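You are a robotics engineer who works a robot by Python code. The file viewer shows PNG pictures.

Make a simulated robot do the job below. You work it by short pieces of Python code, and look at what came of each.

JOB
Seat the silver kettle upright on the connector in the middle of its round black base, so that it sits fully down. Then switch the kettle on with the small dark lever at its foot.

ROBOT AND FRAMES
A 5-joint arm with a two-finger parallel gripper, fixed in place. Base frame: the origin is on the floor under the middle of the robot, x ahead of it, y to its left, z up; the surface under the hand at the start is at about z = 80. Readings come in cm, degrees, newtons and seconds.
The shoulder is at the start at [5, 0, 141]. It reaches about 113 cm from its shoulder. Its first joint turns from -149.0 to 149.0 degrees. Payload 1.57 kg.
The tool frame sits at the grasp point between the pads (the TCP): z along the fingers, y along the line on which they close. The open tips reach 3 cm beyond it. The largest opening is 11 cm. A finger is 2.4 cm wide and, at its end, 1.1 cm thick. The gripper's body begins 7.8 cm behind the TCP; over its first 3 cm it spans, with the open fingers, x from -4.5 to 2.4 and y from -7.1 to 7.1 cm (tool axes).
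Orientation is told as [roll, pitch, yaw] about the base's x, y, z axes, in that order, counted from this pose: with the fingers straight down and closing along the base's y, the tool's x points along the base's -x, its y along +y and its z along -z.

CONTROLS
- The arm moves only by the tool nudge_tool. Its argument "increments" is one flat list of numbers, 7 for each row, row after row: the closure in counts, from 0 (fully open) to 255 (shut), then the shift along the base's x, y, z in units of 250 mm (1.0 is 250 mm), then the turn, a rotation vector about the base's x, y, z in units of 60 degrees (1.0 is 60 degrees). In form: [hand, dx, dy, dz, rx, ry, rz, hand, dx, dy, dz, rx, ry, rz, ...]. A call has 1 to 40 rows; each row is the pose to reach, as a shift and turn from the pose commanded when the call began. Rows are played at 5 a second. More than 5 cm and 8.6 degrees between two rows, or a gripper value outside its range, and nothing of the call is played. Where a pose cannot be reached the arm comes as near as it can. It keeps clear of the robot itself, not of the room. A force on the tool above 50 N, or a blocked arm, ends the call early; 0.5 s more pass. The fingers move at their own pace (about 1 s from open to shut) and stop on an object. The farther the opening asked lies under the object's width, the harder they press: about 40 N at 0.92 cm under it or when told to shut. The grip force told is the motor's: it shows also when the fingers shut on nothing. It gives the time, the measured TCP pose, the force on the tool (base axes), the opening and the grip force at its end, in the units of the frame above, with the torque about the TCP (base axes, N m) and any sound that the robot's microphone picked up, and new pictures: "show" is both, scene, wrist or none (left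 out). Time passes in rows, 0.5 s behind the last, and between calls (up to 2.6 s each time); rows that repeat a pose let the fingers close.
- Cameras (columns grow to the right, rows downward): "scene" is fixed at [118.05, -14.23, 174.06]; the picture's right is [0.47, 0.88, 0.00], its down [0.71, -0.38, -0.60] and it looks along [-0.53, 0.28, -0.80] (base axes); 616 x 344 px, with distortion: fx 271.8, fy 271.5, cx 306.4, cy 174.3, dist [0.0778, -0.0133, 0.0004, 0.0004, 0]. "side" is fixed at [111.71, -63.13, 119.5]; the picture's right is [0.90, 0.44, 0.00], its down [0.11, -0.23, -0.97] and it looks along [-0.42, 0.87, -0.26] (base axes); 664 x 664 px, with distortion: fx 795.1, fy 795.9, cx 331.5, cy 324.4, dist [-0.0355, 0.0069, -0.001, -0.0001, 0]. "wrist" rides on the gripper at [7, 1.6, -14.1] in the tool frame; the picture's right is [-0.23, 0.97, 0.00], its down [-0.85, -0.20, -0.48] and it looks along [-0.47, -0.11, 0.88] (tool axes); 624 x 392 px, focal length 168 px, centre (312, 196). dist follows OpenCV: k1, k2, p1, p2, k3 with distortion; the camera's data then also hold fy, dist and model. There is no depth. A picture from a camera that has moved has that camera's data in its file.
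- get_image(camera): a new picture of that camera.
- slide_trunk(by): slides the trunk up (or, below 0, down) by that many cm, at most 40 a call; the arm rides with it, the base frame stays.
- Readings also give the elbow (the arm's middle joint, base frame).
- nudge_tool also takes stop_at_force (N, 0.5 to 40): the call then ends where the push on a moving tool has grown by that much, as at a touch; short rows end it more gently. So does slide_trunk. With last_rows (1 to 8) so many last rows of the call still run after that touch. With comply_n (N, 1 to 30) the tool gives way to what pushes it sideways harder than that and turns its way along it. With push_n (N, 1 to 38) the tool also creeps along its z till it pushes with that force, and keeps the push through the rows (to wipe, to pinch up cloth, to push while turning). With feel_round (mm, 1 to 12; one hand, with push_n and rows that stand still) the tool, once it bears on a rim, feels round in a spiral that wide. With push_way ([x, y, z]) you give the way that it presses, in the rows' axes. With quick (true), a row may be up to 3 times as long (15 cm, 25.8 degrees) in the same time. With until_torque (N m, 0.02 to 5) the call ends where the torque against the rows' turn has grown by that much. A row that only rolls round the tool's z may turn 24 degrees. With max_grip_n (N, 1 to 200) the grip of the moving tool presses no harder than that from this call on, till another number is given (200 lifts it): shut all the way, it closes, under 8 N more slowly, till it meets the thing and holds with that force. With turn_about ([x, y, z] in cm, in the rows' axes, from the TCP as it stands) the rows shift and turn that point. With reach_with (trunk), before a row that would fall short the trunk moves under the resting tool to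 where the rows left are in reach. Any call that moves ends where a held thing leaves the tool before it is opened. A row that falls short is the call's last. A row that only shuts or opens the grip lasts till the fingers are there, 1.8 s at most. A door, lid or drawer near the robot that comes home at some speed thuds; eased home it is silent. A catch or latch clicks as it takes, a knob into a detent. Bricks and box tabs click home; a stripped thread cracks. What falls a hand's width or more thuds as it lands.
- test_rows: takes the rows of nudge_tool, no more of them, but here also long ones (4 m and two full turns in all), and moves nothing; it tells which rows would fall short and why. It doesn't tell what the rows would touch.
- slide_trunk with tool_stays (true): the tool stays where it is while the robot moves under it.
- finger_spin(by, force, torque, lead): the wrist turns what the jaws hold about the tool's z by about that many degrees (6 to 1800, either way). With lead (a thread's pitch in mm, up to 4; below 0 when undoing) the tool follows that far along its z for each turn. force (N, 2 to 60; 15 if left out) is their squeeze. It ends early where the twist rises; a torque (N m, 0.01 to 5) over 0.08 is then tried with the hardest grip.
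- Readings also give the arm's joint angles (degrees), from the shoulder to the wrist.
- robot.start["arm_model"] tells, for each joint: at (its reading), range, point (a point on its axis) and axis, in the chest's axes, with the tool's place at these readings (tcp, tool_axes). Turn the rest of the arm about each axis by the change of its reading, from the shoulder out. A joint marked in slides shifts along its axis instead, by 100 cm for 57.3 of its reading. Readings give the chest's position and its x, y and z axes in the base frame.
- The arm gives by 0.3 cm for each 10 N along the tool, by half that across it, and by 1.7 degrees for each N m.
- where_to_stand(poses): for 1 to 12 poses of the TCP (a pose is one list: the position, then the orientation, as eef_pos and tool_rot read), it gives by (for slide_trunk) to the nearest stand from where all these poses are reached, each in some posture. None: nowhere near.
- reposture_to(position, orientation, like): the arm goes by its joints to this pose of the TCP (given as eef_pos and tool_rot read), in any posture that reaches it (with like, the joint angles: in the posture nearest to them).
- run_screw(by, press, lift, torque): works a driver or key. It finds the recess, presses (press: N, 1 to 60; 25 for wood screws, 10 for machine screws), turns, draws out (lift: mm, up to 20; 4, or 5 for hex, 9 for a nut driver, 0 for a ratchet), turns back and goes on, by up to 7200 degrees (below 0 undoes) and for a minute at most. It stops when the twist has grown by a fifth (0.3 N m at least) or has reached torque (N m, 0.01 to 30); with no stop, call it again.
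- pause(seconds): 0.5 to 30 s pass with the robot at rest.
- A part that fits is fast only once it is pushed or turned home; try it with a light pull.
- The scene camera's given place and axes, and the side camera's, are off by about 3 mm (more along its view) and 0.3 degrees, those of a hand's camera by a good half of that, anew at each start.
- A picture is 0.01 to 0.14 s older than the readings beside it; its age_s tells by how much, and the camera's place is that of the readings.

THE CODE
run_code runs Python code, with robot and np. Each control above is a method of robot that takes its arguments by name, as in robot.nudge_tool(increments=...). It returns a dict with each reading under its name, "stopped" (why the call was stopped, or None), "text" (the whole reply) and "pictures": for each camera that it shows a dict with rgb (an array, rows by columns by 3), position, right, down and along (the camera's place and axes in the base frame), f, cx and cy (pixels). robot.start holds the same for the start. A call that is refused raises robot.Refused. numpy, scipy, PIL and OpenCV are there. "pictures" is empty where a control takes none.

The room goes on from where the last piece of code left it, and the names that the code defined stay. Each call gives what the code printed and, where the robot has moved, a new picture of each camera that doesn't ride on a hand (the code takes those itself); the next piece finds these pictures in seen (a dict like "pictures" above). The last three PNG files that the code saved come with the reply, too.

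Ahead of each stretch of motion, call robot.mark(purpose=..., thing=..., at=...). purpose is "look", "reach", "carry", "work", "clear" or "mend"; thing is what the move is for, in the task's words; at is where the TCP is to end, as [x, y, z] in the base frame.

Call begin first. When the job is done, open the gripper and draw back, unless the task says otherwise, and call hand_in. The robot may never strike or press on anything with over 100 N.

Request:
begin()

```text
The code runs in /workdir/runs/start0.
t: 0.0
eef_pos: [41.81, 41.55, 117.23]
tool_rot: [0.0, 0.0, -0.1]
force: [0.1, -0.2, 0.1]
moment: [-0.02, -0.01, -0.01]
opening: 11.01
grip_force: 0.0
joint angles: [-48.3, 0.0, 0.0, 2.0, 0.0, -90.0, 48.3]
elbow: [35.37, 34.19, 140.85]
trunk travel left (down, up): [-90.5, 6.5]
chest position: [-0.07, -0.11, 140.94]
chest axes: [[1.0, 0.0, 0.0001], [0.0, 1.0, 0.0], [-0.0001, 0.0, 1.0]]
at 0 s; pictures: scene, side
```

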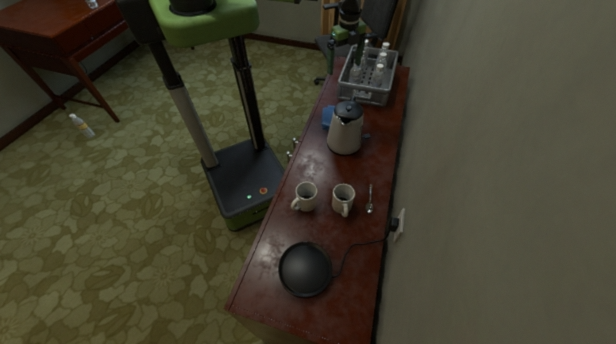

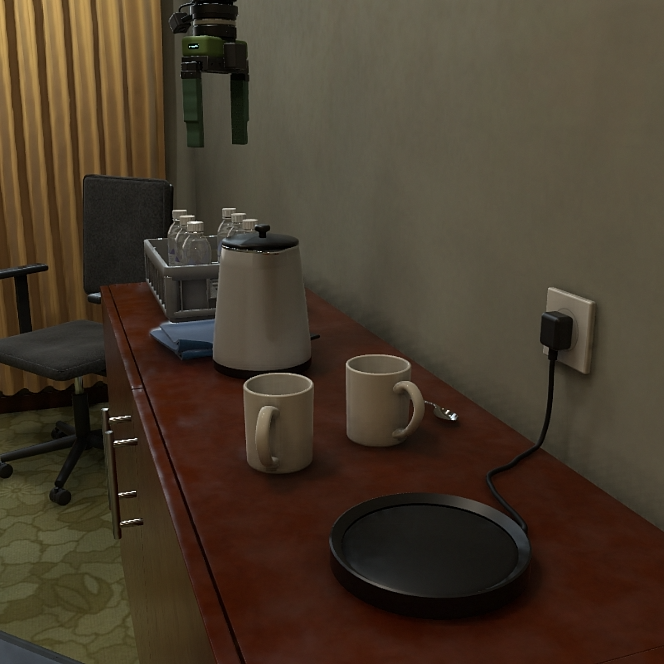

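```python
from PIL import Image
import cv2, json
s=robot.start
for k,v in s.items():
    if k not in('pictures','text'): print(k,v)
P={}
for c in ['scene','side','wrist']:
    r=robot.get_image(camera=c)
    P[c]=r['pictures'][c]
    print(c,{k:v for k,v in P[c].items() if k!='rgb'})
def crop(p,box,sc,name,gam=1.0):
    a=p['rgb'] if isinstance(p,dict) else p
    a=(255*(a/255.)**gam).astype(np.uint8)
    im=Image.fromarray(a).crop(box); im=im.resize((int(im.width*sc),int(im.height*sc)),Image.BICUBIC); im.save(name)
crop(P['scene'],(260,0,440,320),4,'a.png',0.7)
crop(P['side'],(140,180,380,420),4,'b.png',0.7)
crop(P['wrist'],(0,0,624,392),2,'c.png',0.7)
```

```text
stopped None
t 0.0
eef_pos [41.81, 41.55, 117.23]
tool_rot [0.0, 0.0, -0.1]
force [0.1, -0.2, 0.1]
moment [-0.02, -0.01, -0.01]
opening 11.01
grip_force 0.0
joint angles [-48.3, 0.0, 0.0, 2.0, 0.0, -90.0, 48.3]
elbow [35.37, 34.19, 140.85]
trunk travel left (down, up) [-90.5, 6.5]
chest position [-0.07, -0.11, 140.94]
chest axes [[1.0, 0.0, 0.0001], [0.0, 1.0, 0.0], [-0.0001, 0.0, 1.0]]
arm_model {'at': [-48.33, 0.0, 0.0, 2.02, 0.0, -90.0, 48.33], 'range': [[-147.0, 147.0], [0.0, 0.0], [0.0, 0.0], [0.0, 22.0], [-164.0, 164.0], [-115.0, 115.0], [-172.0, 172.0]], 'point': [[5.02, -0.01, -10.99], [5.02, -0.01, 0.01], [31.62, 29.87, 0.01], [35.29, 34.0, 0.01], [35.29, 34.0, 0.01], [41.94, 41.47, 0.01], [41.94, 41.47, -6.49]], 'axis': [[-0.0001, 0.0, -1.0], [0.0, 0.0, 0.0], [0.0, 0.0, 0.0], [0.6649, 0.747, -0.0001], [0.6649, 0.747, -0.0001], [0.7469, -0.6649, -0.0001], [-0.0001, 0.0, -1.0]], 'slides': [False, False, False, True, False, False, False], 'tcp': [41.94, 41.47, -23.79], 'tool_axes': [[-1.0, 0.0001, 0.0001], [0.0001, 1.0, 0.0], [-0.0001, 0.0, -1.0]]}
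scene {'position': array([118.05, -14.23, 174.06]), 'right': array([0.4695, 0.8829, 0.    ]), 'down': array([ 0.7085, -0.3768, -0.5967]), 'along': array([-0.5268,  0.2802, -0.8025]), 'f': 271.8, 'cx': 306.4, 'cy': 174.3, 'fy': 271.5, 'dist': array([ 0.0778, -0.0133,  0.0004,  0.0004,  0.    ]), 'model': 'radial', 'age_s': 0.046}
side {'position': array([111.71, -63.13, 119.5 ]), 'right': array([0.9001, 0.4357, 0.    ]), 'down': array([ 0.1128, -0.233 , -0.9659]), 'along': array([-0.4208,  0.8694, -0.2589]), 'f': 795.1, 'cx': 331.5, 'cy': 324.4, 'fy': 795.9, 'dist': array([-0.0355,  0.0069, -0.001 , -0.0001,  0.    ]), 'model': 'radial', 'age_s': 0.043}
wrist {'position': array([ 35.02,  43.17, 131.25]), 'right': array([2.276e-01, 9.737e-01, 3.000e-04]), 'down': array([ 0.8549, -0.2   ,  0.4787]), 'along': array([ 0.4662, -0.1086, -0.878 ]), 'f': 167.7, 'cx': 312.0, 'cy': 196.0, 'age_s': 0.047}
at 0 s; pictures: a.png, b.png, c.png
```

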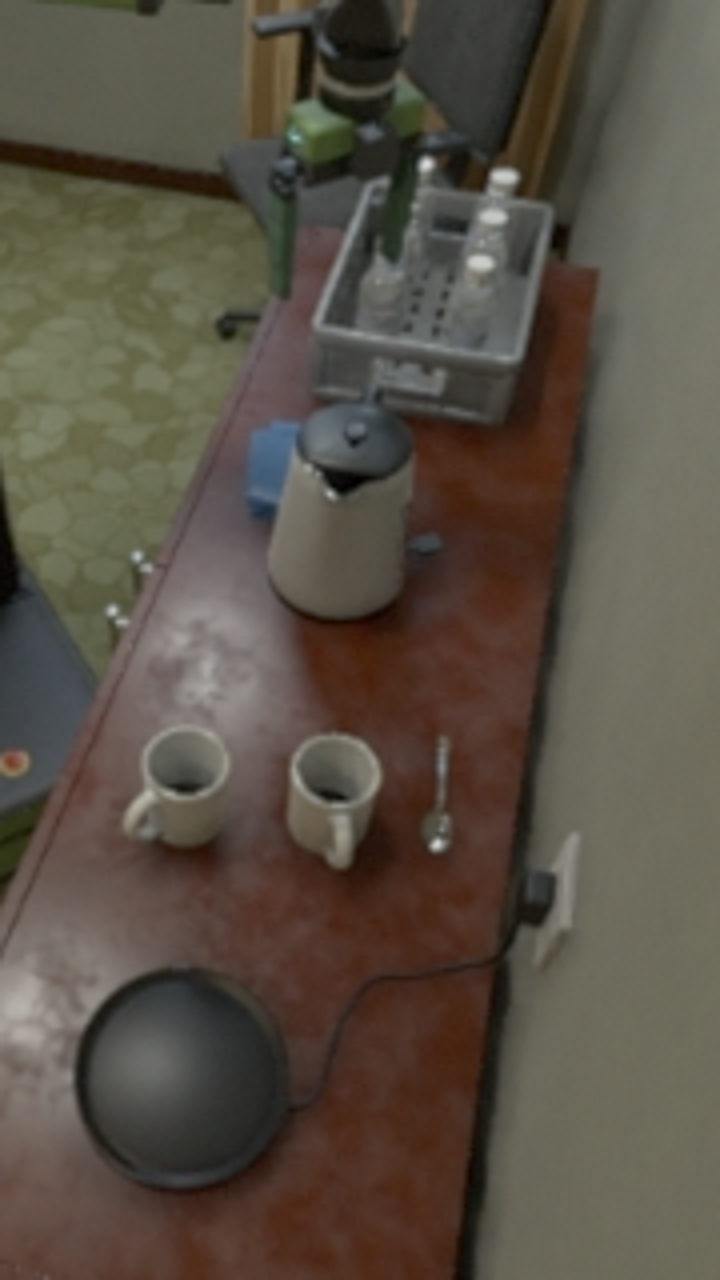

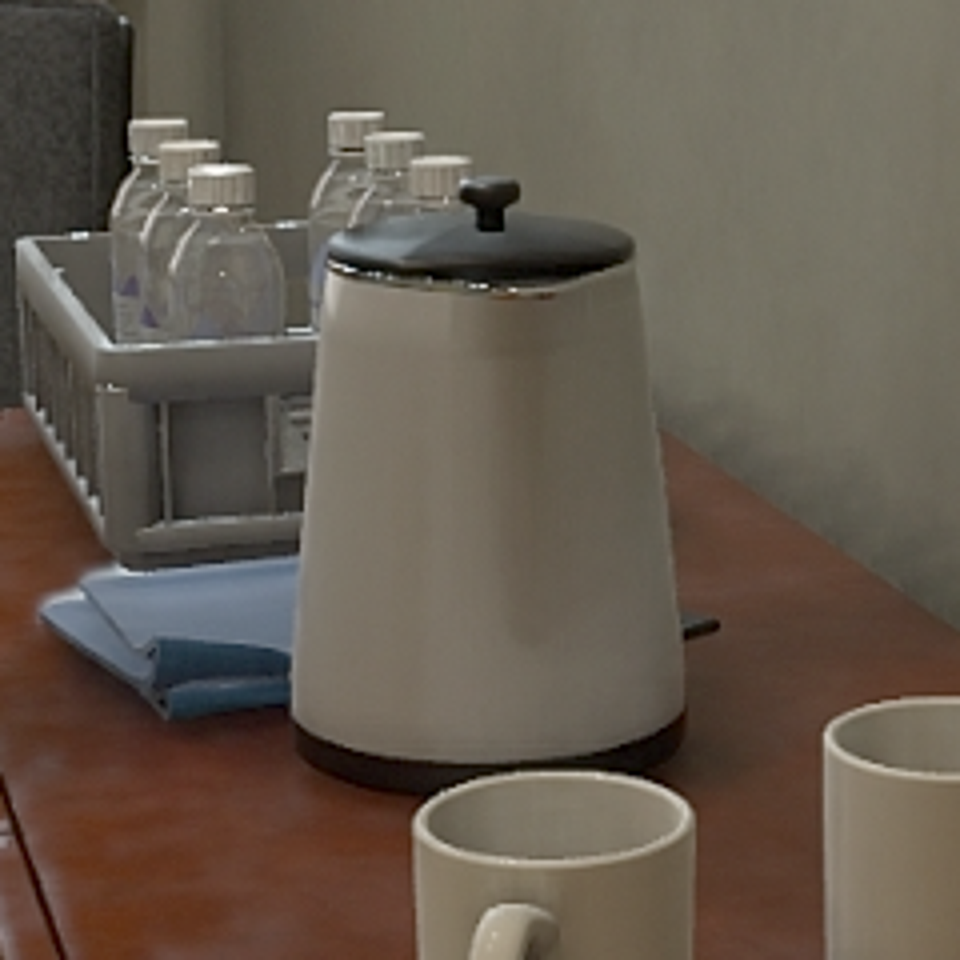

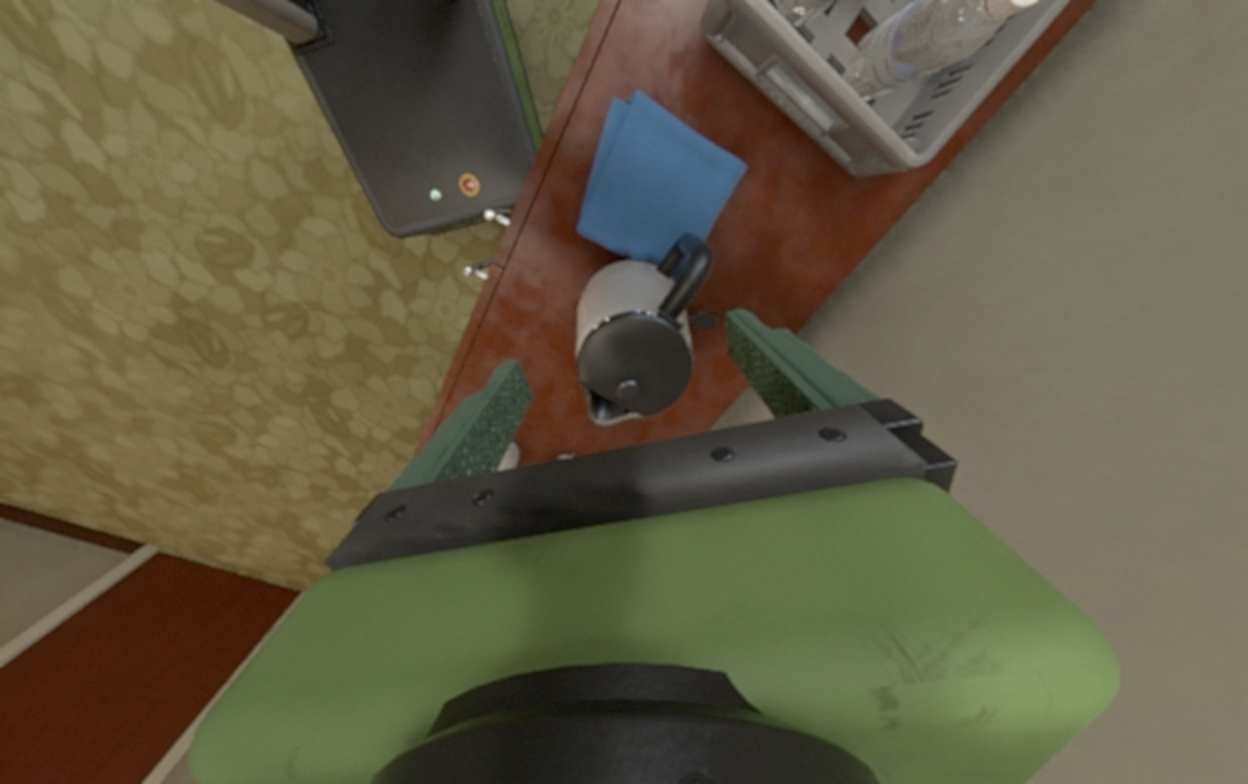

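```python
def avg(c,n=6):
    ims=[robot.get_image(camera=c)['pictures'][c] for i in range(n)]
    p=dict(ims[-1]); p['rgb']=np.mean([i['rgb'].astype(float) for i in ims],0); return p
for c in P: P[c]=avg(c)
crop(P['scene'],(266,228,346,308),11,'a.png',0.6)
crop(P['side'],(315,475,545,635),5,'b.png',0.5)
crop(P['wrist'],(270,105,390,225),8,'c.png',0.7)
```

```text
at 0 s; pictures: a.png, b.png, c.png
```

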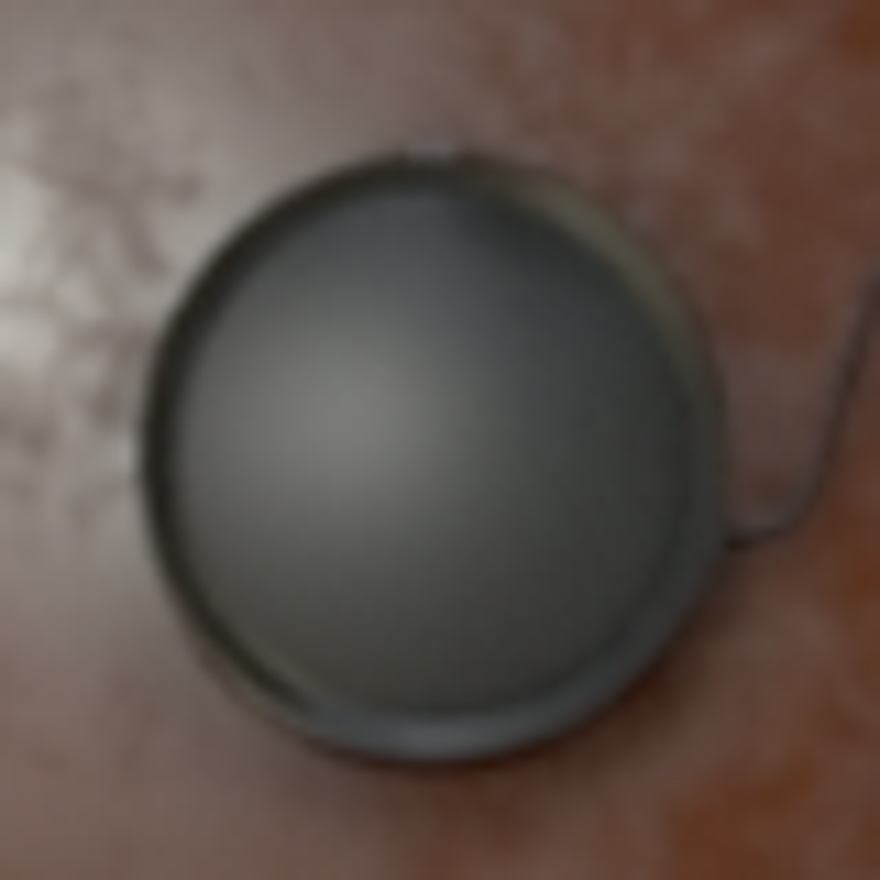

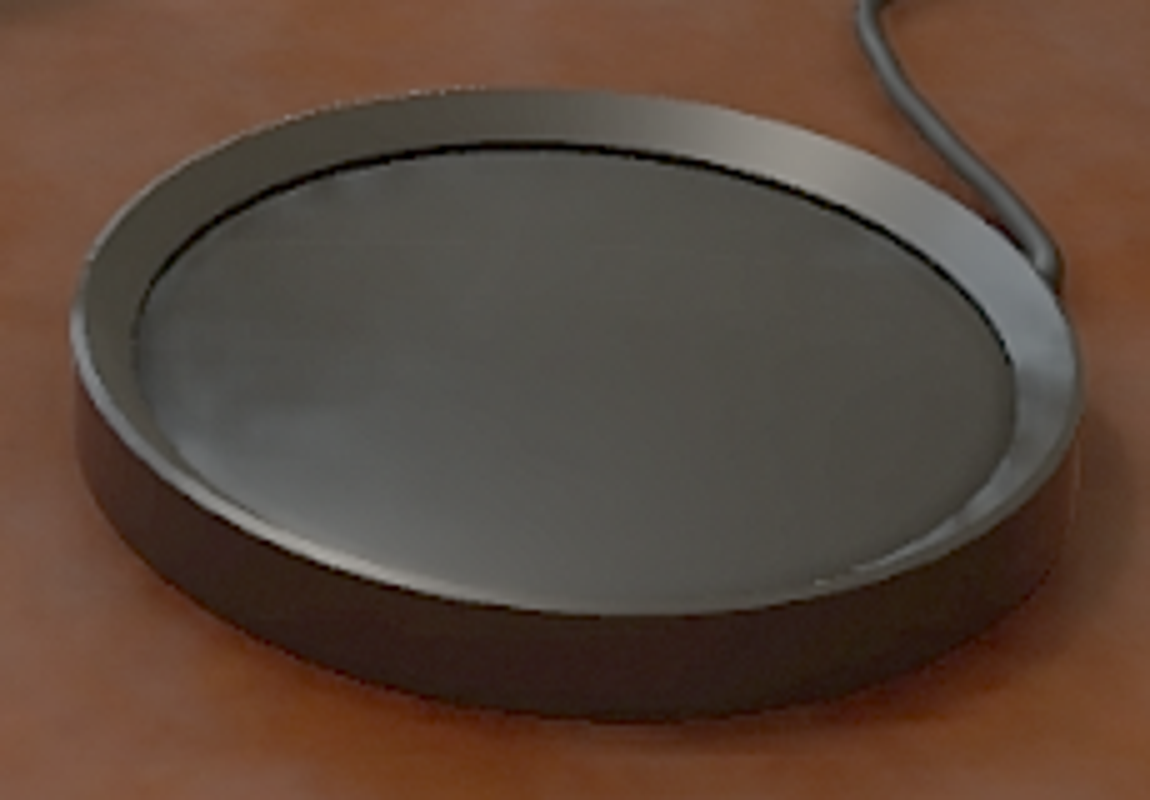

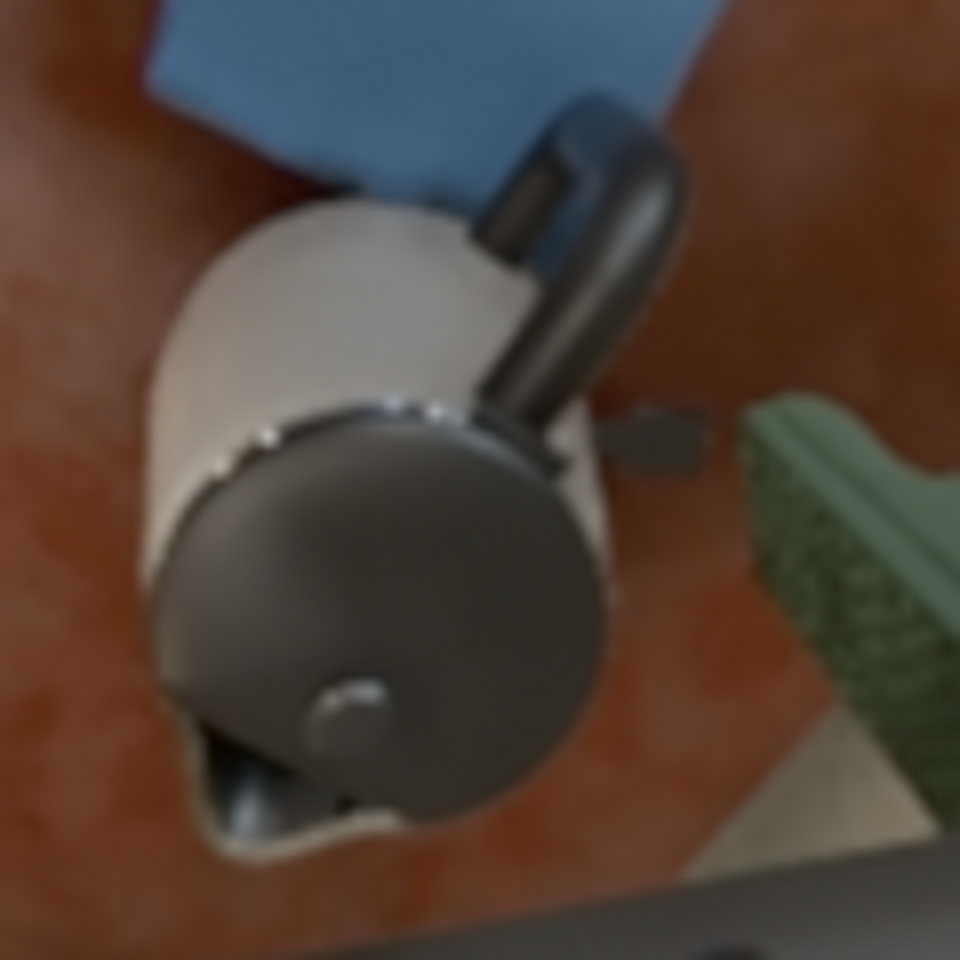

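```python
from scipy.optimize import least_squares
from scipy.spatial.transform import Rotation as Rot
def KR(p):
    K=np.array([[p['f'],0,p['cx']],[0,p.get('fy',p['f']),p['cy']],[0,0,1.]])
    R=np.array([p['right'],p['down'],p['along']],float)
    return K,R,np.array(p.get('dist',np.zeros(5)),float)
def proj(p,X):
    K,R,d=KR(p); X=np.atleast_2d(np.array(X,float))
    Xc=(X-p['position'])@R.T
    return cv2.projectPoints(Xc.reshape(-1,1,3),np.zeros(3),np.zeros(3),K,d)[0].reshape(-1,2)
def ray(p,uv):
    K,R,d=KR(p)
    n=cv2.undistortPoints(np.array(uv,float).reshape(-1,1,2),K,d).reshape(2)
    v=R.T@np.array([n[0],n[1],1]); return v/np.linalg.norm(v)
def onz(p,uv,z):
    v=ray(p,uv); return p['position']+v*(z-p['position'][2])/v[2]
def tri(obs):
    A=np.zeros((3,3));b=np.zeros(3)
    for p,uv in obs:
        v=ray(p,uv);M=np.eye(3)-np.outer(v,v);A+=M;b+=M@p['position']
    X=np.linalg.solve(A,b)
    return X,[np.round(proj(p,X)[0]-uv,1) for p,uv in obs]
np.set_printoptions(precision=2,suppress=True,linewidth=150)
def U(x,y,box,sc): return (box[0]+x/sc-.5,box[1]+y/sc-.5)
sc_=lambda x,y:U(x,y,(260,0),4); sd=lambda x,y:U(x,y,(140,180),4); wr=lambda x,y:U(x,y,(270,105),8)
print('knob',tri([(P['scene'],sc_(356,430)),(P['side'],sd(490,183)),(P['wrist'],wr(350,720))]))
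print('lever tip',tri([(P['scene'],sc_(440,543)),(P['side'],sd(716,622)),(P['wrist'],wr(706,440))]))
print('spout',tri([(P['scene'],sc_(336,498)),(P['side'],sd(535,295)),(P['wrist'],wr(235,860))]))
for z in (80,82,83):
    print(z,onz(P['scene'],U(435,452,(266,228),11),z),onz(P['side'],U(577,340,(315,475),5),z))
crop(P['scene'],(305,80,395,170),10,'a.png',0.6)
```

```text
knob (array([ 49.92,  40.37, 103.  ]), [array([-1.1,  0.5]), array([-0. , -1.1]), array([2.2, 0.3])])
lever tip (array([52.26, 53.63, 82.71]), [array([-0.6,  1.1]), array([-2.4, -1.1]), array([2. , 0.6])])
spout (array([54.71, 35.66, 99.98]), [array([-0.5,  0.6]), array([ 1.1, -2.2]), array([ 0.4, -0.9])])
80 [91.41 -0.59 80.  ] [90.79  1.57 80.  ]
82 [91.98 -0.88 82.  ] [91.84 -1.7  82.  ]
83 [92.26 -1.02 83.  ] [92.37 -3.34 83.  ]
at 0 s; pictures: a.png
```

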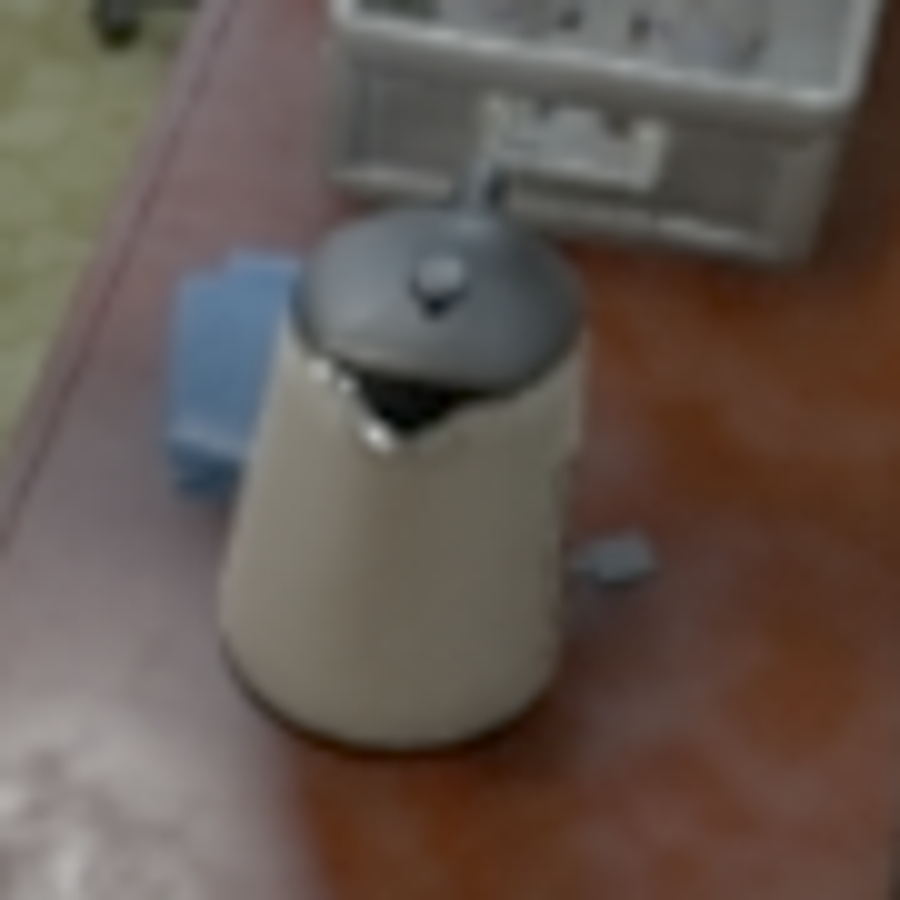

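```python
from scipy.ndimage import map_coordinates, gaussian_filter
def circ(c,r,z,n=720):
    t=np.linspace(0,2*np.pi,n,endpoint=False); return np.c_[c[0]+r*np.cos(t),c[1]+r*np.sin(t),np.full(n,z)]
def dcurve(p,X,pts):
    uv=proj(p,X); out=[]
    for q in pts:
        i=np.argmin(((uv-q)**2).sum(1)); t=uv[(i+1)%len(uv)]-uv[i-1]; t/=np.linalg.norm(t)
        out.append(t[0]*(q-uv[i])[1]-t[1]*(q-uv[i])[0])
    return np.array(out)
def UU(l,box,sc): return np.array([U(x,y,box,sc) for x,y in l])
b_top_sd=UU([(70,325),(95,243),(200,153),(330,107),(500,88),(700,106),(850,150),(1000,228),(1060,305),(1083,390),(1050,482),(950,557),(800,603),(650,617),(500,606),(350,568),(200,497),(110,420)],(315,475),5)
b_in_sd=UU([(135,335),(165,268),(250,202),(380,160),(520,147),(700,168),(850,220),(950,287),(1010,360),(1015,420),(960,510)],(315,475),5)
b_bot_sd=UU([(130,555),(250,640),(400,695),(620,722),(800,705),(950,652),(1040,575)],(315,475),5)
b_top_sc=UU([(140,460),(175,310),(270,200),(400,152),(560,185),(670,285),(725,420)],(266,228),11)
b_in_sc=UU([(180,460),(215,320),(300,225),(420,188),(692,480),(620,650),(440,718),(300,680)],(266,228),11)
k_bot_sd=UU([(300,755),(350,782),(420,795),(660,768),(682,745)],(140,180),4)
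k_ring_sd=UU([(293,716),(330,745),(400,762),(480,766),(560,762),(640,742),(680,718)],(140,180),4)
k_lid_sd=UU([(328,250),(345,266),(385,274),(636,245),(620,262)],(140,180),4)
k_lid_wr=UU([(152,630),(180,530),(260,450),(380,412),(500,440),(580,520),(608,620),(570,740),(480,810)],(270,105),8)
k_lid_sc=UU([(293,300),(330,235),(420,205),(540,235),(585,305),(560,365)],(305,80),10)
k_bot_sc=UU([(230,675),(290,725),(400,755),(500,732)],(305,80),10)
k_ring_wr=UU([(152,390),(200,280),(280,215),(370,198),(460,220)],(270,105),8)
def adj(p,x):
    q=dict(p); R=Rot.from_rotvec(np.radians(x[3:6])).as_matrix()
    q['position']=p['position']+x[:3]
    for k in('right','down','along'): q[k]=R@p[k]
    return q
pts3=[[('scene',U(440,272,(305,80),10)),('side',sd(490,183)),('wrist',wr(350,720))],
      [('scene',U(620,555,(305,80),10)),('wrist',wr(668,440))],
      [('scene',U(385,448,(305,80),10)),('wrist',wr(235,860))]]
def res(x,ret=False):
    C={'scene':adj(P['scene'],x[0:6]),'side':adj(P['side'],x[6:12]),'wrist':adj(P['wrist'],x[12:18])}
    bx,by,zt,bR,bzt,bri,bzi,kx,ky,kR,kzr,lR,lz=x[18:31]
    r=[dcurve(C['side'],circ((bx,by),bR,bzt),b_top_sd),dcurve(C['side'],circ((bx,by),bri,bzi),b_in_sd),dcurve(C['side'],circ((bx,by),bR,zt),b_bot_sd),
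       dcurve(C['scene'],circ((bx,by),bR,bzt),b_top_sc),dcurve(C['scene'],circ((bx,by),bri,bzi),b_in_sc),
       dcurve(C['side'],circ((kx,ky),kR,zt),k_bot_sd),dcurve(C['side'],circ((kx,ky),kR,kzr),k_ring_sd),dcurve(C['side'],circ((kx,ky),lR,lz),k_lid_sd),
       dcurve(C['wrist'],circ((kx,ky),lR,lz),k_lid_wr),dcurve(C['scene'],circ((kx,ky),lR,lz),k_lid_sc),dcurve(C['scene'],circ((kx,ky),kR,zt),k_bot_sc),dcurve(C['wrist'],circ((kx,ky),kR,kzr),k_ring_wr)]
    for i,o in enumerate(pts3):
        for c,uv in o: r.append(proj(C[c],x[31+3*i:34+3*i])[0]-uv)
    if ret: return C,r
    return np.r_[np.concatenate(r)/0.5,x[:12]/0.3,x[12:18]/0.18]
x0=np.r_[np.zeros(18),92,-1,79,9.5,82,8,81,49,42,7.5,81,6,100,50,40,103,52,53,83,55,36,100]
so=least_squares(res,x0,diff_step=None,x_scale=1.0); x=so.x
cov=np.linalg.inv(so.jac.T@so.jac)
print(x[:18].reshape(3,6)); 
for n,v,e in zip('bx,by,zt,bR,bzt,bri,bzi,kx,ky,kR,kzr,lR,lz'.split(','),x[18:31],np.sqrt(np.diag(cov))[18:31]): print(n,round(v,2),round(e,2))
print(x[31:].reshape(-1,3))
C,r=res(x,True)
for q in r: print(q)
```

```text
[[ 0.02 -0.24  0.15 -0.58 -0.15 -0.13]
 [ 0.08  0.24  0.18  0.07 -0.33  0.13]
 [-0.03 -0.   -0.12  0.01 -0.32 -0.05]]
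bx 92.02 0.18
by -1.93 0.19
zt 80.81 0.25
bR 8.96 0.03
bzt 82.79 0.25
bri 7.81 0.03
bzi 82.1 0.25
kx 49.22 0.21
ky 40.95 0.2
kR 7.96 0.06
kzr 82.03 0.25
lR 5.82 0.04
lz 100.09 0.23
[[ 50.09  40.01 102.81]
 [ 51.88  51.72  82.6 ]
 [ 55.21  35.27  99.58]]
[ 0.16 -0.2   0.12  0.27  0.2   0.05 -0.22  0.93 -0.31 -0.25  0.74  0.8   0.44  0.37  0.14 -0.56 -0.87 -0.35]
[ 0.1   0.06  0.15  0.06  0.07 -0.28 -0.52 -0.61  0.84  0.26 -0.6 ]
[ 0.76  0.56  0.29 -0.25 -0.37 -0.36 -0.72]
[-0.47 -0.3  -0.02 -0.08 -0.63 -0.92 -0.43]
[-0.46 -0.15  0.46  0.41  0.12  0.64 -0.41 -0.41]
[-0.52  0.11  0.29  0.74 -0.85]
[-0.67  0.01  0.28  0.1   0.39 -0.19 -0.75]
[0.64 0.56 0.63 0.73 0.16]
[-0.06 -0.57 -0.77 -0.3  -0.2  -0.56 -0.36  0.29  0.31]
[ 0.05 -0.06  0.2   0.38  0.23  0.32]
[ 0.08 -0.46 -0.31 -0.15]
[0.31 0.4  0.97 0.78 0.47]
[-0.25 -0.52]
[-0.33  0.35]
[0.41 0.53]
[ 0.03 -0.01]
[-0.02 -0.01]
[ 1.24 -0.03]
[-0.68 -0.24]
at 0 s; pictures: none, as the robot has not moved
```

```python
X0=x.copy()
kc=np.array([49.22,40.95]); bc=np.array([92.02,-1.93]); ZT=80.8
def onplane(p,uv,ang,c=kc,off=0):
    d=np.array([np.cos(np.radians(ang)),np.sin(np.radians(ang)),0]); n=np.array([-d[1],d[0],0]); c3=np.r_[c,0]
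    v=ray(p,uv); t=(off-(p['position']-c3)@n)/(v@n); X=p['position']+t*v
    return np.array([(X-c3)@d,X[2]])
for ang in (134,136.5,139):
    print(ang,[onplane(C['wrist'],wr(*q),ang) for q in [(512,405),(570,315),(630,220),(645,160),(595,120),(545,180),(497,250)]])
print('mug1',tri([(C['scene'],sc_(186,762)),(C['side'],(278.5,384))]))
print('mug2',tri([(C['scene'],sc_(336,770)),(C['side'],(378,364))]))
print('bottle',tri([(C['scene'],sc_(480,263)),(C['side'],sd(440,160))]))
print('crate',tri([(C['scene'],sc_(318,325)),(C['side'],sd(105,350))]), tri([(C['scene'],sc_(520,362)),(C['wrist'],(460,80))]))
print('front edge',onz(C['scene'],(226,307),ZT),onz(C['scene'],sc_(300,228),ZT),'back',onz(C['scene'],(373,340),ZT),onz(C['scene'],sc_(598,270),ZT))
print('plug',tri([(C['scene'],sc_(538,890)),(C['side'],(556,322))]))
R0=np.diag([-1.,1,-1])
def row(h,d,rv): return [h]+list(np.array(d)/25.)+list(np.array(rv)/60.)
print(robot.test_rows(increments=row(100,[-2,8,-8],[0,0,-43])+row(100,[-2,8,-24],[0,0,-43])+row(100,[-2,8,-10],[0,0,-43])+row(100,[41,-52,-10],[0,0,43])+row(100,[41,-52,-23],[0,0,43]))['text'])
crop(P['side'],(150,0,270,160),6,'a.png',0.5)
```

```text
134 [array([ 6.16, 97.33]), array([ 8.69, 96.85]), array([11.24, 96.25]), array([12.58, 93.88]), array([12.89, 85.1 ]), array([10.62, 83.67]), array([ 7.97, 83.48])]
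136.5 [array([ 6.33, 98.41]), array([ 8.82, 98.36]), array([11.27, 98.22]), array([12.52, 96.22]), array([12.81, 88.05]), array([10.67, 86.21]), array([ 8.12, 85.42])]
139 [array([ 6.53, 99.55]), array([ 8.97, 99.93]), array([ 11.31, 100.21]), array([12.49, 98.54]), array([12.76, 90.98]), array([10.75, 88.79]), array([ 8.29, 87.44])]
mug1 (array([69.58, 10.56, 89.94]), [array([0., 0.]), array([-0.,  0.])])
mug2 (array([76.86, 22.18, 89.99]), [array([-0. , -0.1]), array([0.3, 0.1])])
bottle (array([28.22, 72.27, 98.45]), [array([-0.4, -0.4]), array([1.2, 0.6])])
crate (array([20.09, 55.46, 90.98]), [array([-0.5, -0.4]), array([1.6, 0.8])]) (array([37.82, 73.44, 90.09]), [array([-0.1,  0.1]), array([0.3, 0. ])])
front edge [ 90.4 -28.7  80.8] [-13.22  74.39  80.8 ] back [118.71   6.09  80.8 ] [ 17.64 105.83  80.8 ]
plug (array([96.69, 27.08, 96.51]), [array([-0.1, -0.1]), array([0.3, 0.1])])
would fall short: row 1, 2, 3, 4, 5 (row 1: the arm can't take that pose from this posture; short by 11.4 cm and 42.0 degrees; no clear posture reaches the last pose from here; with reach_with the robot looks for a place from which the rows are in reach)
at 0 s; pictures: scene, side, a.png
```

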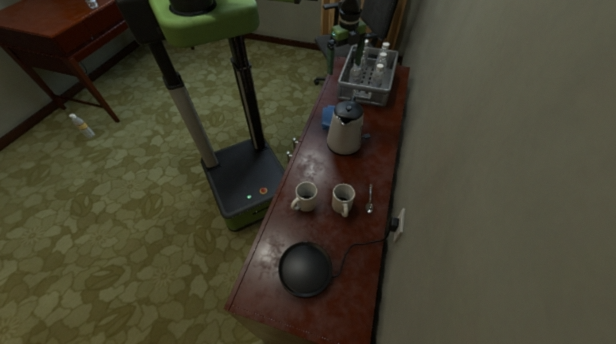

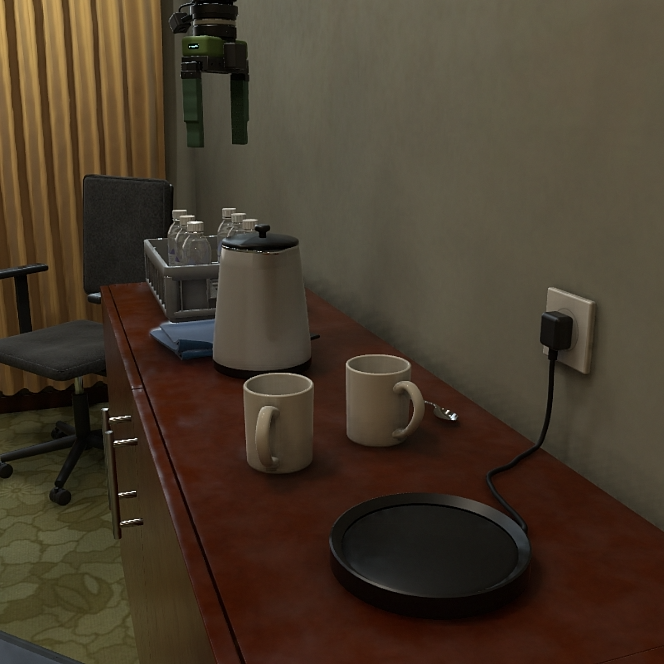

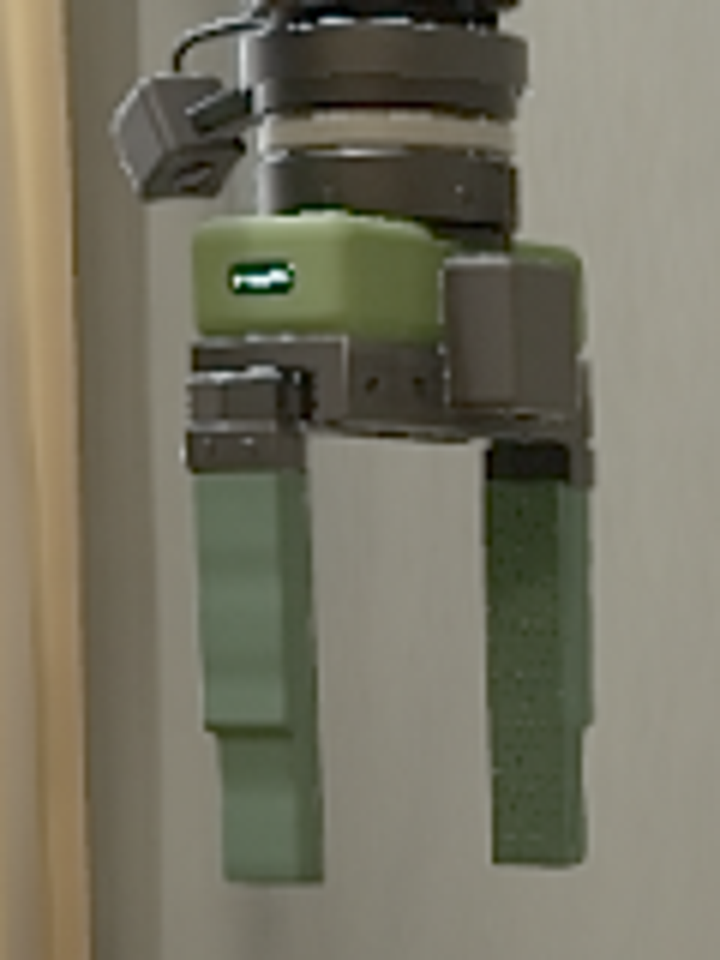

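```python
for d,rv in [([-2,8,0],[0,0,-43]),([0,0,-1],[0,0,0]),([0,0,-2],[0,0,0]),([0,0,-3],[0,0,0]),([0,0,-4],[0,0,0]),([0,0,-5],[0,0,0]),([0,0,-6],[0,0,0]),([0,0,-8],[0,0,0]),([0,0,3],[0,0,0]),([0,0,5],[0,0,0]),([-2,8,-3],[0,0,-43]),([41,-52,0],[0,0,43])]:
    print(d,rv,robot.test_rows(increments=row(100,d,rv))['text'])
for poses in ([[40,49.5,93,0,0,-43.5]],[[40,49.5,107,0,0,-43.5]],[[40,49.5,93,0,0,-43.5],[40,49.5,98,0,0,-43.5]],[[83,-11,94,0,0,43]]):
    print(robot.where_to_stand(poses=poses)['text'])
```

```text
[-2, 8, 0] [0, 0, -43] every row is in reach
[0, 0, -1] [0, 0, 0] would fall short: row 1 (row 1: the arm can't take that pose from this posture; short by 1.0 cm and 0.0 degrees; no clear posture reaches the last pose from here; with reach_with the robot looks for a place from which the rows are in reach)
[0, 0, -2] [0, 0, 0] would fall short: row 1 (row 1: the arm can't take that pose from this posture; short by 2.0 cm and 0.0 degrees; no clear posture reaches the last pose from here; with reach_with the robot looks for a place from which the rows are in reach)
[0, 0, -3] [0, 0, 0] would fall short: row 1 (row 1: the arm can't take that pose from this posture; short by 2.9 cm and 0.0 degrees; no clear posture reaches the last pose from here; with reach_with the robot looks for a place from which the rows are in reach)
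[0, 0, -4] [0, 0, 0] would fall short: row 1 (row 1: the arm can't take that pose from this posture; short by 3.9 cm and 0.0 degrees; no clear posture reaches the last pose from here; with reach_with the robot looks for a place from which the rows are in reach)
[0, 0, -5] [0, 0, 0] would fall short: row 1 (row 1: the arm can't take that pose from this posture; short by 4.9 cm and 0.0 degrees; the last pose is in reach with the trunk moved by -5.0 cm; with reach_with the robot looks for a place from which the rows are in reach)
[0, 0, -6] [0, 0, 0] would fall short: row 1 (row 1: the arm can't take that pose from this posture; short by 5.9 cm and 0.0 degrees; no clear posture reaches the last pose from here; with reach_with the robot looks for a place from which the rows are in reach)
[0, 0, -8] [0, 0, 0] would fall short: row 1 (row 1: the arm can't take that pose from this posture; short by 7.9 cm and 0.0 degrees; no clear posture reaches the last pose from here; with reach_with the robot looks for a place from which the rows are in reach)
[0, 0, 3] [0, 0, 0] would fall short: row 1 (row 1: the arm can't take that pose from this posture; short by 3.1 cm and 0.0 degrees; no clear posture reaches the last pose from here; with reach_with the robot looks for a place from which the rows are in reach)
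[0, 0, 5] [0, 0, 0] would fall short: row 1 (row 1: the arm can't take that pose from this posture; short by 5.1 cm and 0.0 degrees; the last pose is in reach with the trunk moved by 5.0 cm; with reach_with the robot looks for a place from which the rows are in reach)
[-2, 8, -3] [0, 0, -43] would fall short: row 1 (row 1: the arm can't take that pose from this posture; short by 8.3 cm and 40.0 degrees; no clear posture reaches the last pose from here; with reach_with the robot looks for a place from which the rows are in reach)
[41, -52, 0] [0, 0, 43] would fall short: row 1 (row 1: the arm can't take that pose from this posture; short by 1.2 cm and 1.0 degrees; another posture of the arm reaches the last pose; with reach_with the robot looks for a place from which the rows are in reach)
by: None
by: None
by: None
by: None
at 0 s; pictures: scene, side
```

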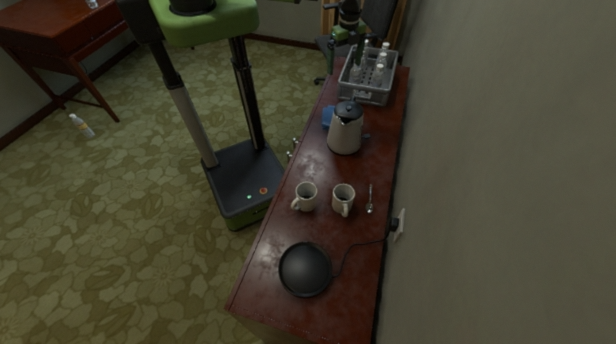

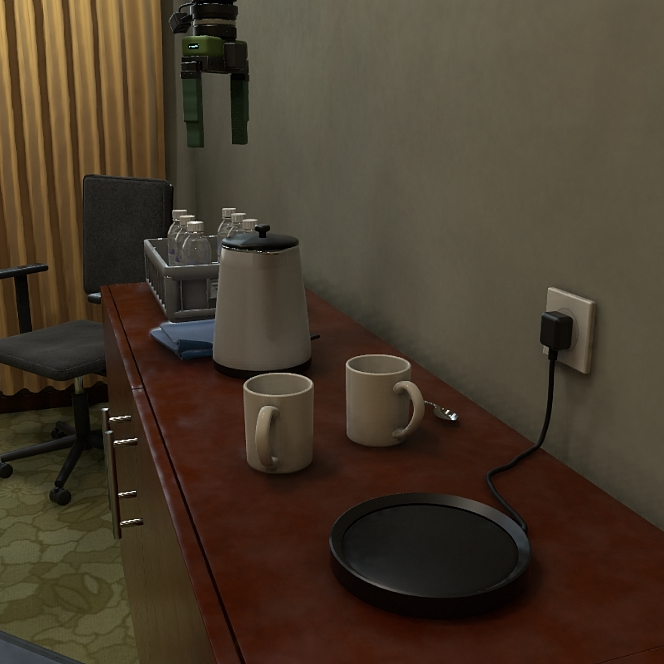

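```python
L=23.79
def show(r):
    print({k:r.get(k) for k in ('t','eef_pos','tool_rot','force','moment','opening','grip_force','joint angles','stopped')})
    for l in r['text'].split('\n'):
        if not any(l.startswith(k) for k in ('t:','eef_pos','tool_rot','force:','moment:','opening','grip_force','joint angles','elbow','trunk travel','chest')): print('  ',l)
def ease(n):
    t=np.arange(1,n+1)/n; return t*t*(3-2*t)
def dirv(a): return np.array([np.cos(np.radians(a)),np.sin(np.radians(a))])
def level(h,d,yaw,n,h0=None):
    rows=[]
    for s_ in ease(n): rows+=row(h if h0 is None else round(h0+(h-h0)*s_),[d[0]*s_,d[1]*s_,0],[0,0,yaw*s_])
    return [float(v) for v in rows]
g=kc+12.3*dirv(136.5)
rows=level(105,g-np.array(s['eef_pos'][:2]),-43.4,9,h0=0)
print(robot.test_rows(increments=rows)['text'])
robot.mark(purpose='reach',thing='silver kettle',at=[float(g[0]),float(g[1]),117.2])
r=robot.nudge_tool(increments=rows); show(r)
W1=avg('wrist')
crop(W1,(0,0,624,392),2,'a.png',0.7)
crop(W1,(250,130,380,260),7,'b.png',0.6)
```

```text
every row is in reach
{'t': 2.2, 'eef_pos': [40.23, 49.36, 117.13], 'tool_rot': [-0.2, -0.1, -43.3], 'force': [1.1, -0.2, -0.2], 'moment': [0.01, 0.02, 0.02], 'opening': 6.62, 'grip_force': 0.1, 'joint angles': [-54.5, 0.0, 0.0, 5.0, 0.0, -90.2, 97.8], 'stopped': None}
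   joints allow a turn about the tool's z of: [70.0, -270.0]
at 2 s; pictures: scene, side, a.png, b.png
```

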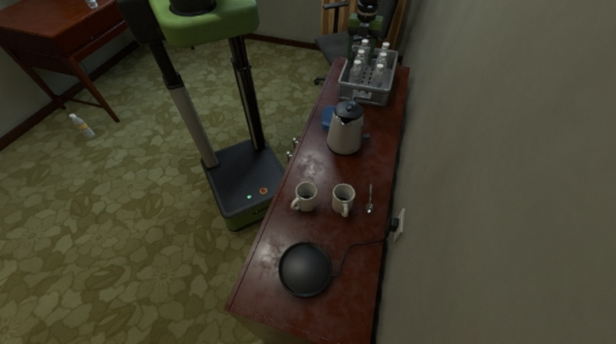

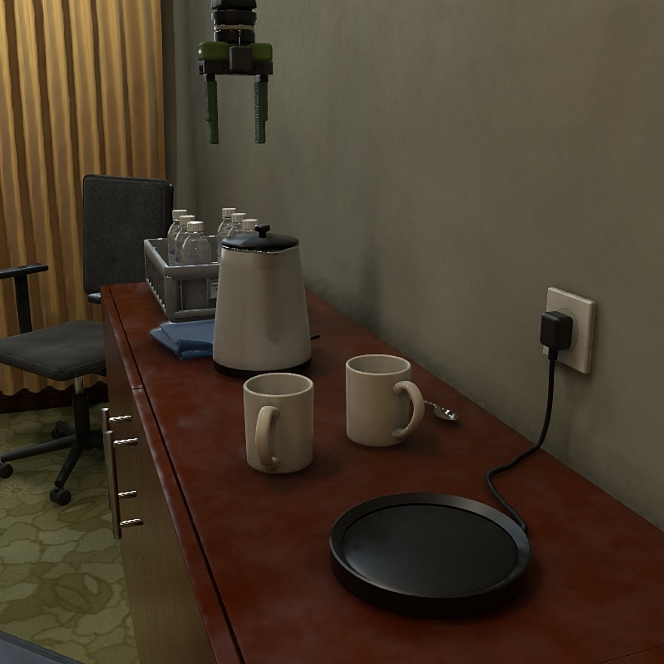

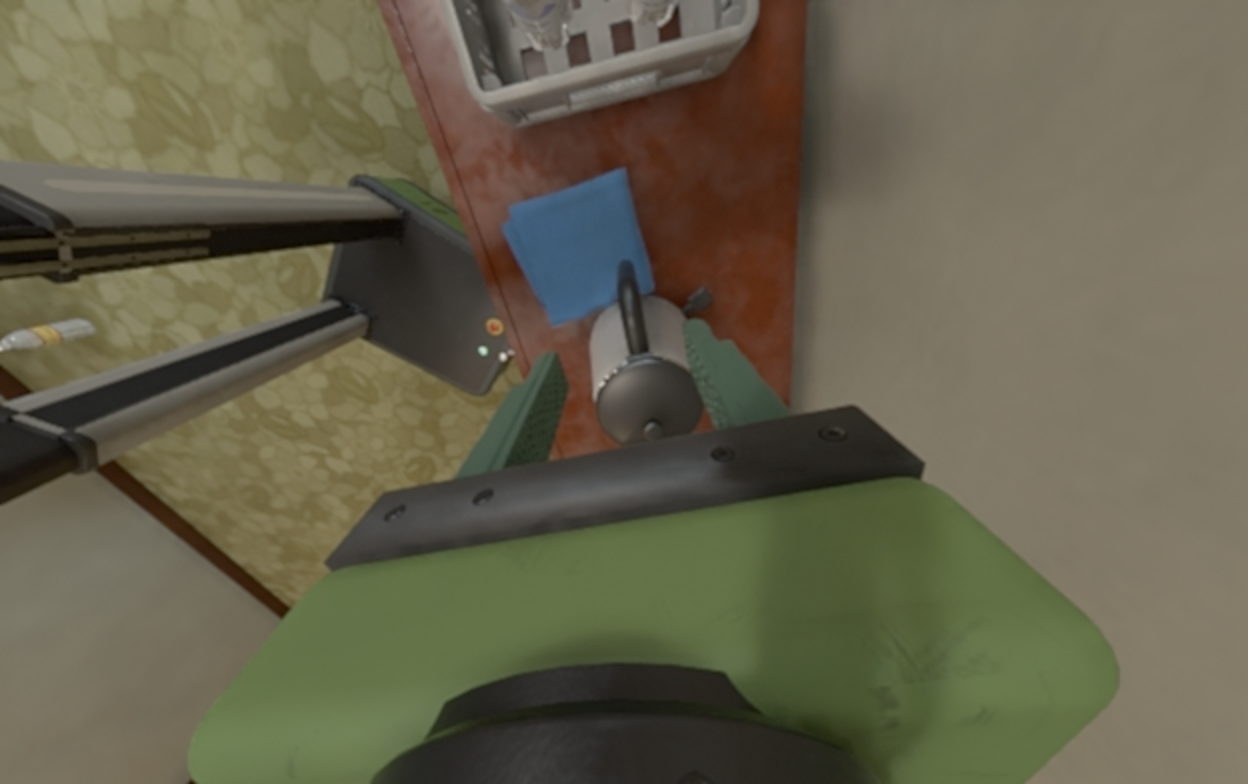

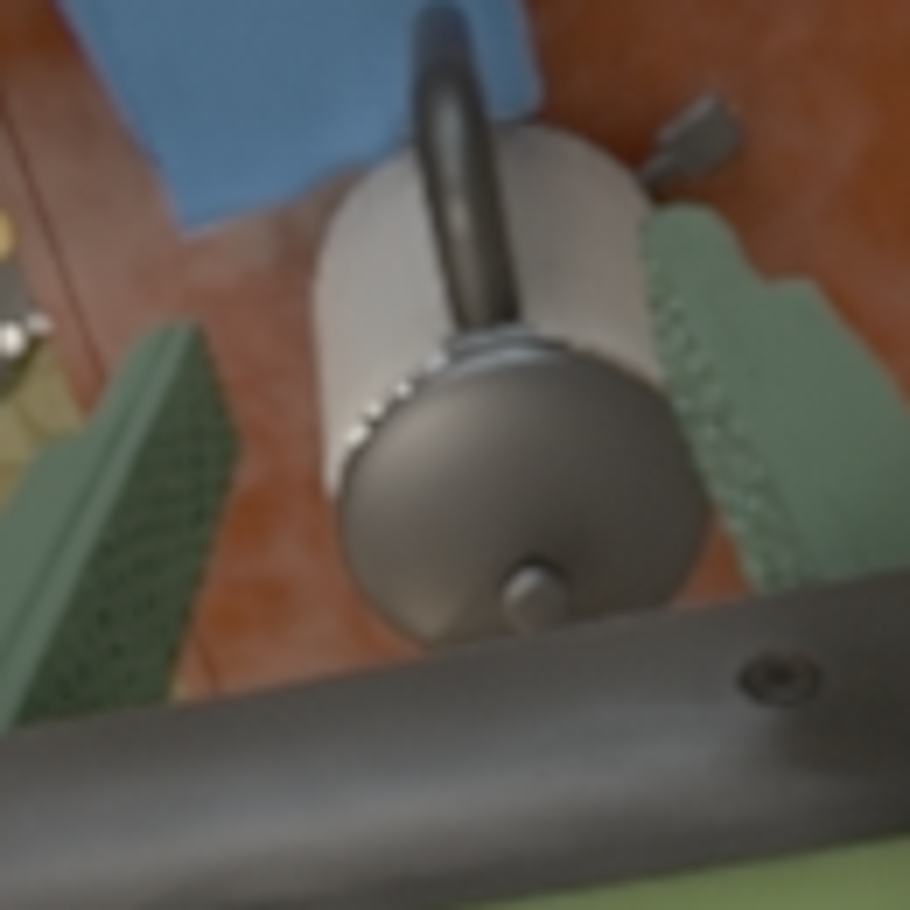

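```python
def toolR(r): return Rot.from_euler('xyz',r['tool_rot'],degrees=True).as_matrix()@R0
def wadj(p,xx):
    # the correction xx was found in the start's pose; carry it with the camera
    Rr=KR(p)[1].T@KR(P['wrist'])[1]
    return adj(p,np.r_[Rr@xx[:3],Rr@xx[3:]])
w1=lambda x,y:U(x,y,(250,130),7)
for nm,Wc,W0 in (('raw',W1,P['wrist']),('adj',wadj(W1,X0[12:18]),C['wrist'])):
    print(nm)
    lid1=UU([(338,520),(360,440),(420,380),(580,355),(660,395),(710,500),(690,570),(380,610)],(250,130),7)
    f=lambda y:np.r_[dcurve(Wc,circ(y[:2],y[2],y[3]),lid1),dcurve(W0,circ(y[:2],y[2],y[3]),k_lid_wr)]
    y=least_squares(f,[49,41,5.8,100]).x; print('lid',y,f(y))
    print('knob',tri([(Wc,w1(535,600)),(W0,wr(350,720))]))
    print('lever',tri([(Wc,w1(700,137)),(W0,wr(668,440))]))
    for q,z in [((487,315),98.3),((470,220),98.3),((452,130),97.8),((440,30),88)]:
        X=onz(Wc,w1(*q),z); d=X[:2]-y[:2]; print(X,np.hypot(*d),np.degrees(np.arctan2(d[1],d[0])),'tool',toolR(r).T@(X-r['eef_pos']))
    # finger tips
    for sy in(-1,1):
        print([ (proj(Wc,np.array(r['eef_pos'])+toolR(r)@np.array([sx,sy*3.31,3]))[0]+.5-(250,130))*7 for sx in(-1.2,1.2)])
```

```text
raw
lid [ 49.07  40.99   5.75 100.12] [ 0.29  0.26  0.35  0.23  0.12 -0.29 -0.77 -0.31  0.42 -0.17 -0.5  -0.11 -0.04 -0.36 -0.12  0.56  0.6 ]
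knob (array([ 50.08,  39.91, 102.26]), [array([0.2, 0.2]), array([-0. , -0.3])])
lever (array([51.64, 51.81, 82.25]), [array([0.3, 0.3]), array([-0. , -0.4])])
[44.62 45.41 98.3 ] 6.275497698058059 135.18486093229177 tool [-5.87  0.2  18.84]
[42.55 47.53 98.3 ] 9.229780844233371 134.90068837422356 tool [-2.92  0.33 18.83]
[40.77 49.26 97.8 ] 11.717884683184566 135.10565177780927 tool [-0.43  0.36 19.33]
[39.8  50.08 88.  ] 12.979546780506597 135.56275897662326 tool [ 0.85  0.33 29.13]
[array([255.6 , 452.52]), array([209.56, 319.7 ])]
[array([654.47, 369.41]), array([631.99, 225.84])]
adj
lid [ 49.07  41.     5.71 100.35] [ 0.33  0.33  0.44  0.3   0.13 -0.33 -0.79 -0.28  0.38 -0.22 -0.53 -0.15 -0.09 -0.42 -0.16  0.59  0.67]
knob (array([ 50.07,  39.93, 102.47]), [array([0.2, 0.2]), array([-0. , -0.3])])
lever (array([51.63, 51.69, 82.88]), [array([0.4, 0.4]), array([-0. , -0.5])])
[44.71 45.32 98.3 ] 6.13862915509885 135.27901913852514 tool [-5.99  0.2  18.84]
[42.65 47.44 98.3 ] 9.093343937783791 134.94103424291416 tool [-3.04  0.33 18.83]
[40.87 49.17 97.8 ] 11.576646146680607 135.12577625821805 tool [-0.56  0.37 19.33]
[39.94 49.95 88.  ] 12.779107093069205 135.56654916949896 tool [ 0.66  0.34 29.13]
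[array([254.17, 451.82]), array([207.53, 318.61])]
[array([654.93, 367.89]), array([632.34, 223.74])]
at 2 s; pictures: none, as the robot has not moved
```

```python
kc=np.array([49.07,41.0])
def rect(p,c,ang,r0,r1,z0,z1,name,sc=40,gam=0.6,off=0):
    rr,zz=np.meshgrid(np.arange(r0,r1,1/sc),np.arange(z1,z0,-1/sc)); d=dirv(ang); n=np.array([-d[1],d[0]])
    X=np.stack([c[0]+rr*d[0]+off*n[0],c[1]+rr*d[1]+off*n[1],zz],-1).reshape(-1,3)
    uv=proj(p,X).reshape(rr.shape+(2,)).astype(np.float32)
    im=cv2.remap((255*(p['rgb']/255.)**gam).astype(np.uint8),uv[...,0],uv[...,1],cv2.INTER_CUBIC)
    im=np.ascontiguousarray(im)
    for a in range(int(np.ceil(r0)),int(r1)+1,2):
        cv2.line(im,(int((a-r0)*sc),0),(int((a-r0)*sc),im.shape[0]),(255,255,0),1); cv2.putText(im,str(a),(int((a-r0)*sc)+2,14),0,.5,(255,255,0))
    for a in range(int(np.ceil(z0)),int(z1)+1,2):
        cv2.line(im,(0,int((z1-a)*sc)),(im.shape[1],int((z1-a)*sc)),(255,255,0),1); cv2.putText(im,str(a),(2,int((z1-a)*sc)-2),0,.5,(255,255,0))
    Image.fromarray(im).save(name)
rect(C['wrist'],kc,135.2,2,18,80,104,'a.png')
```

```text
at 2 s; pictures: a.png
```

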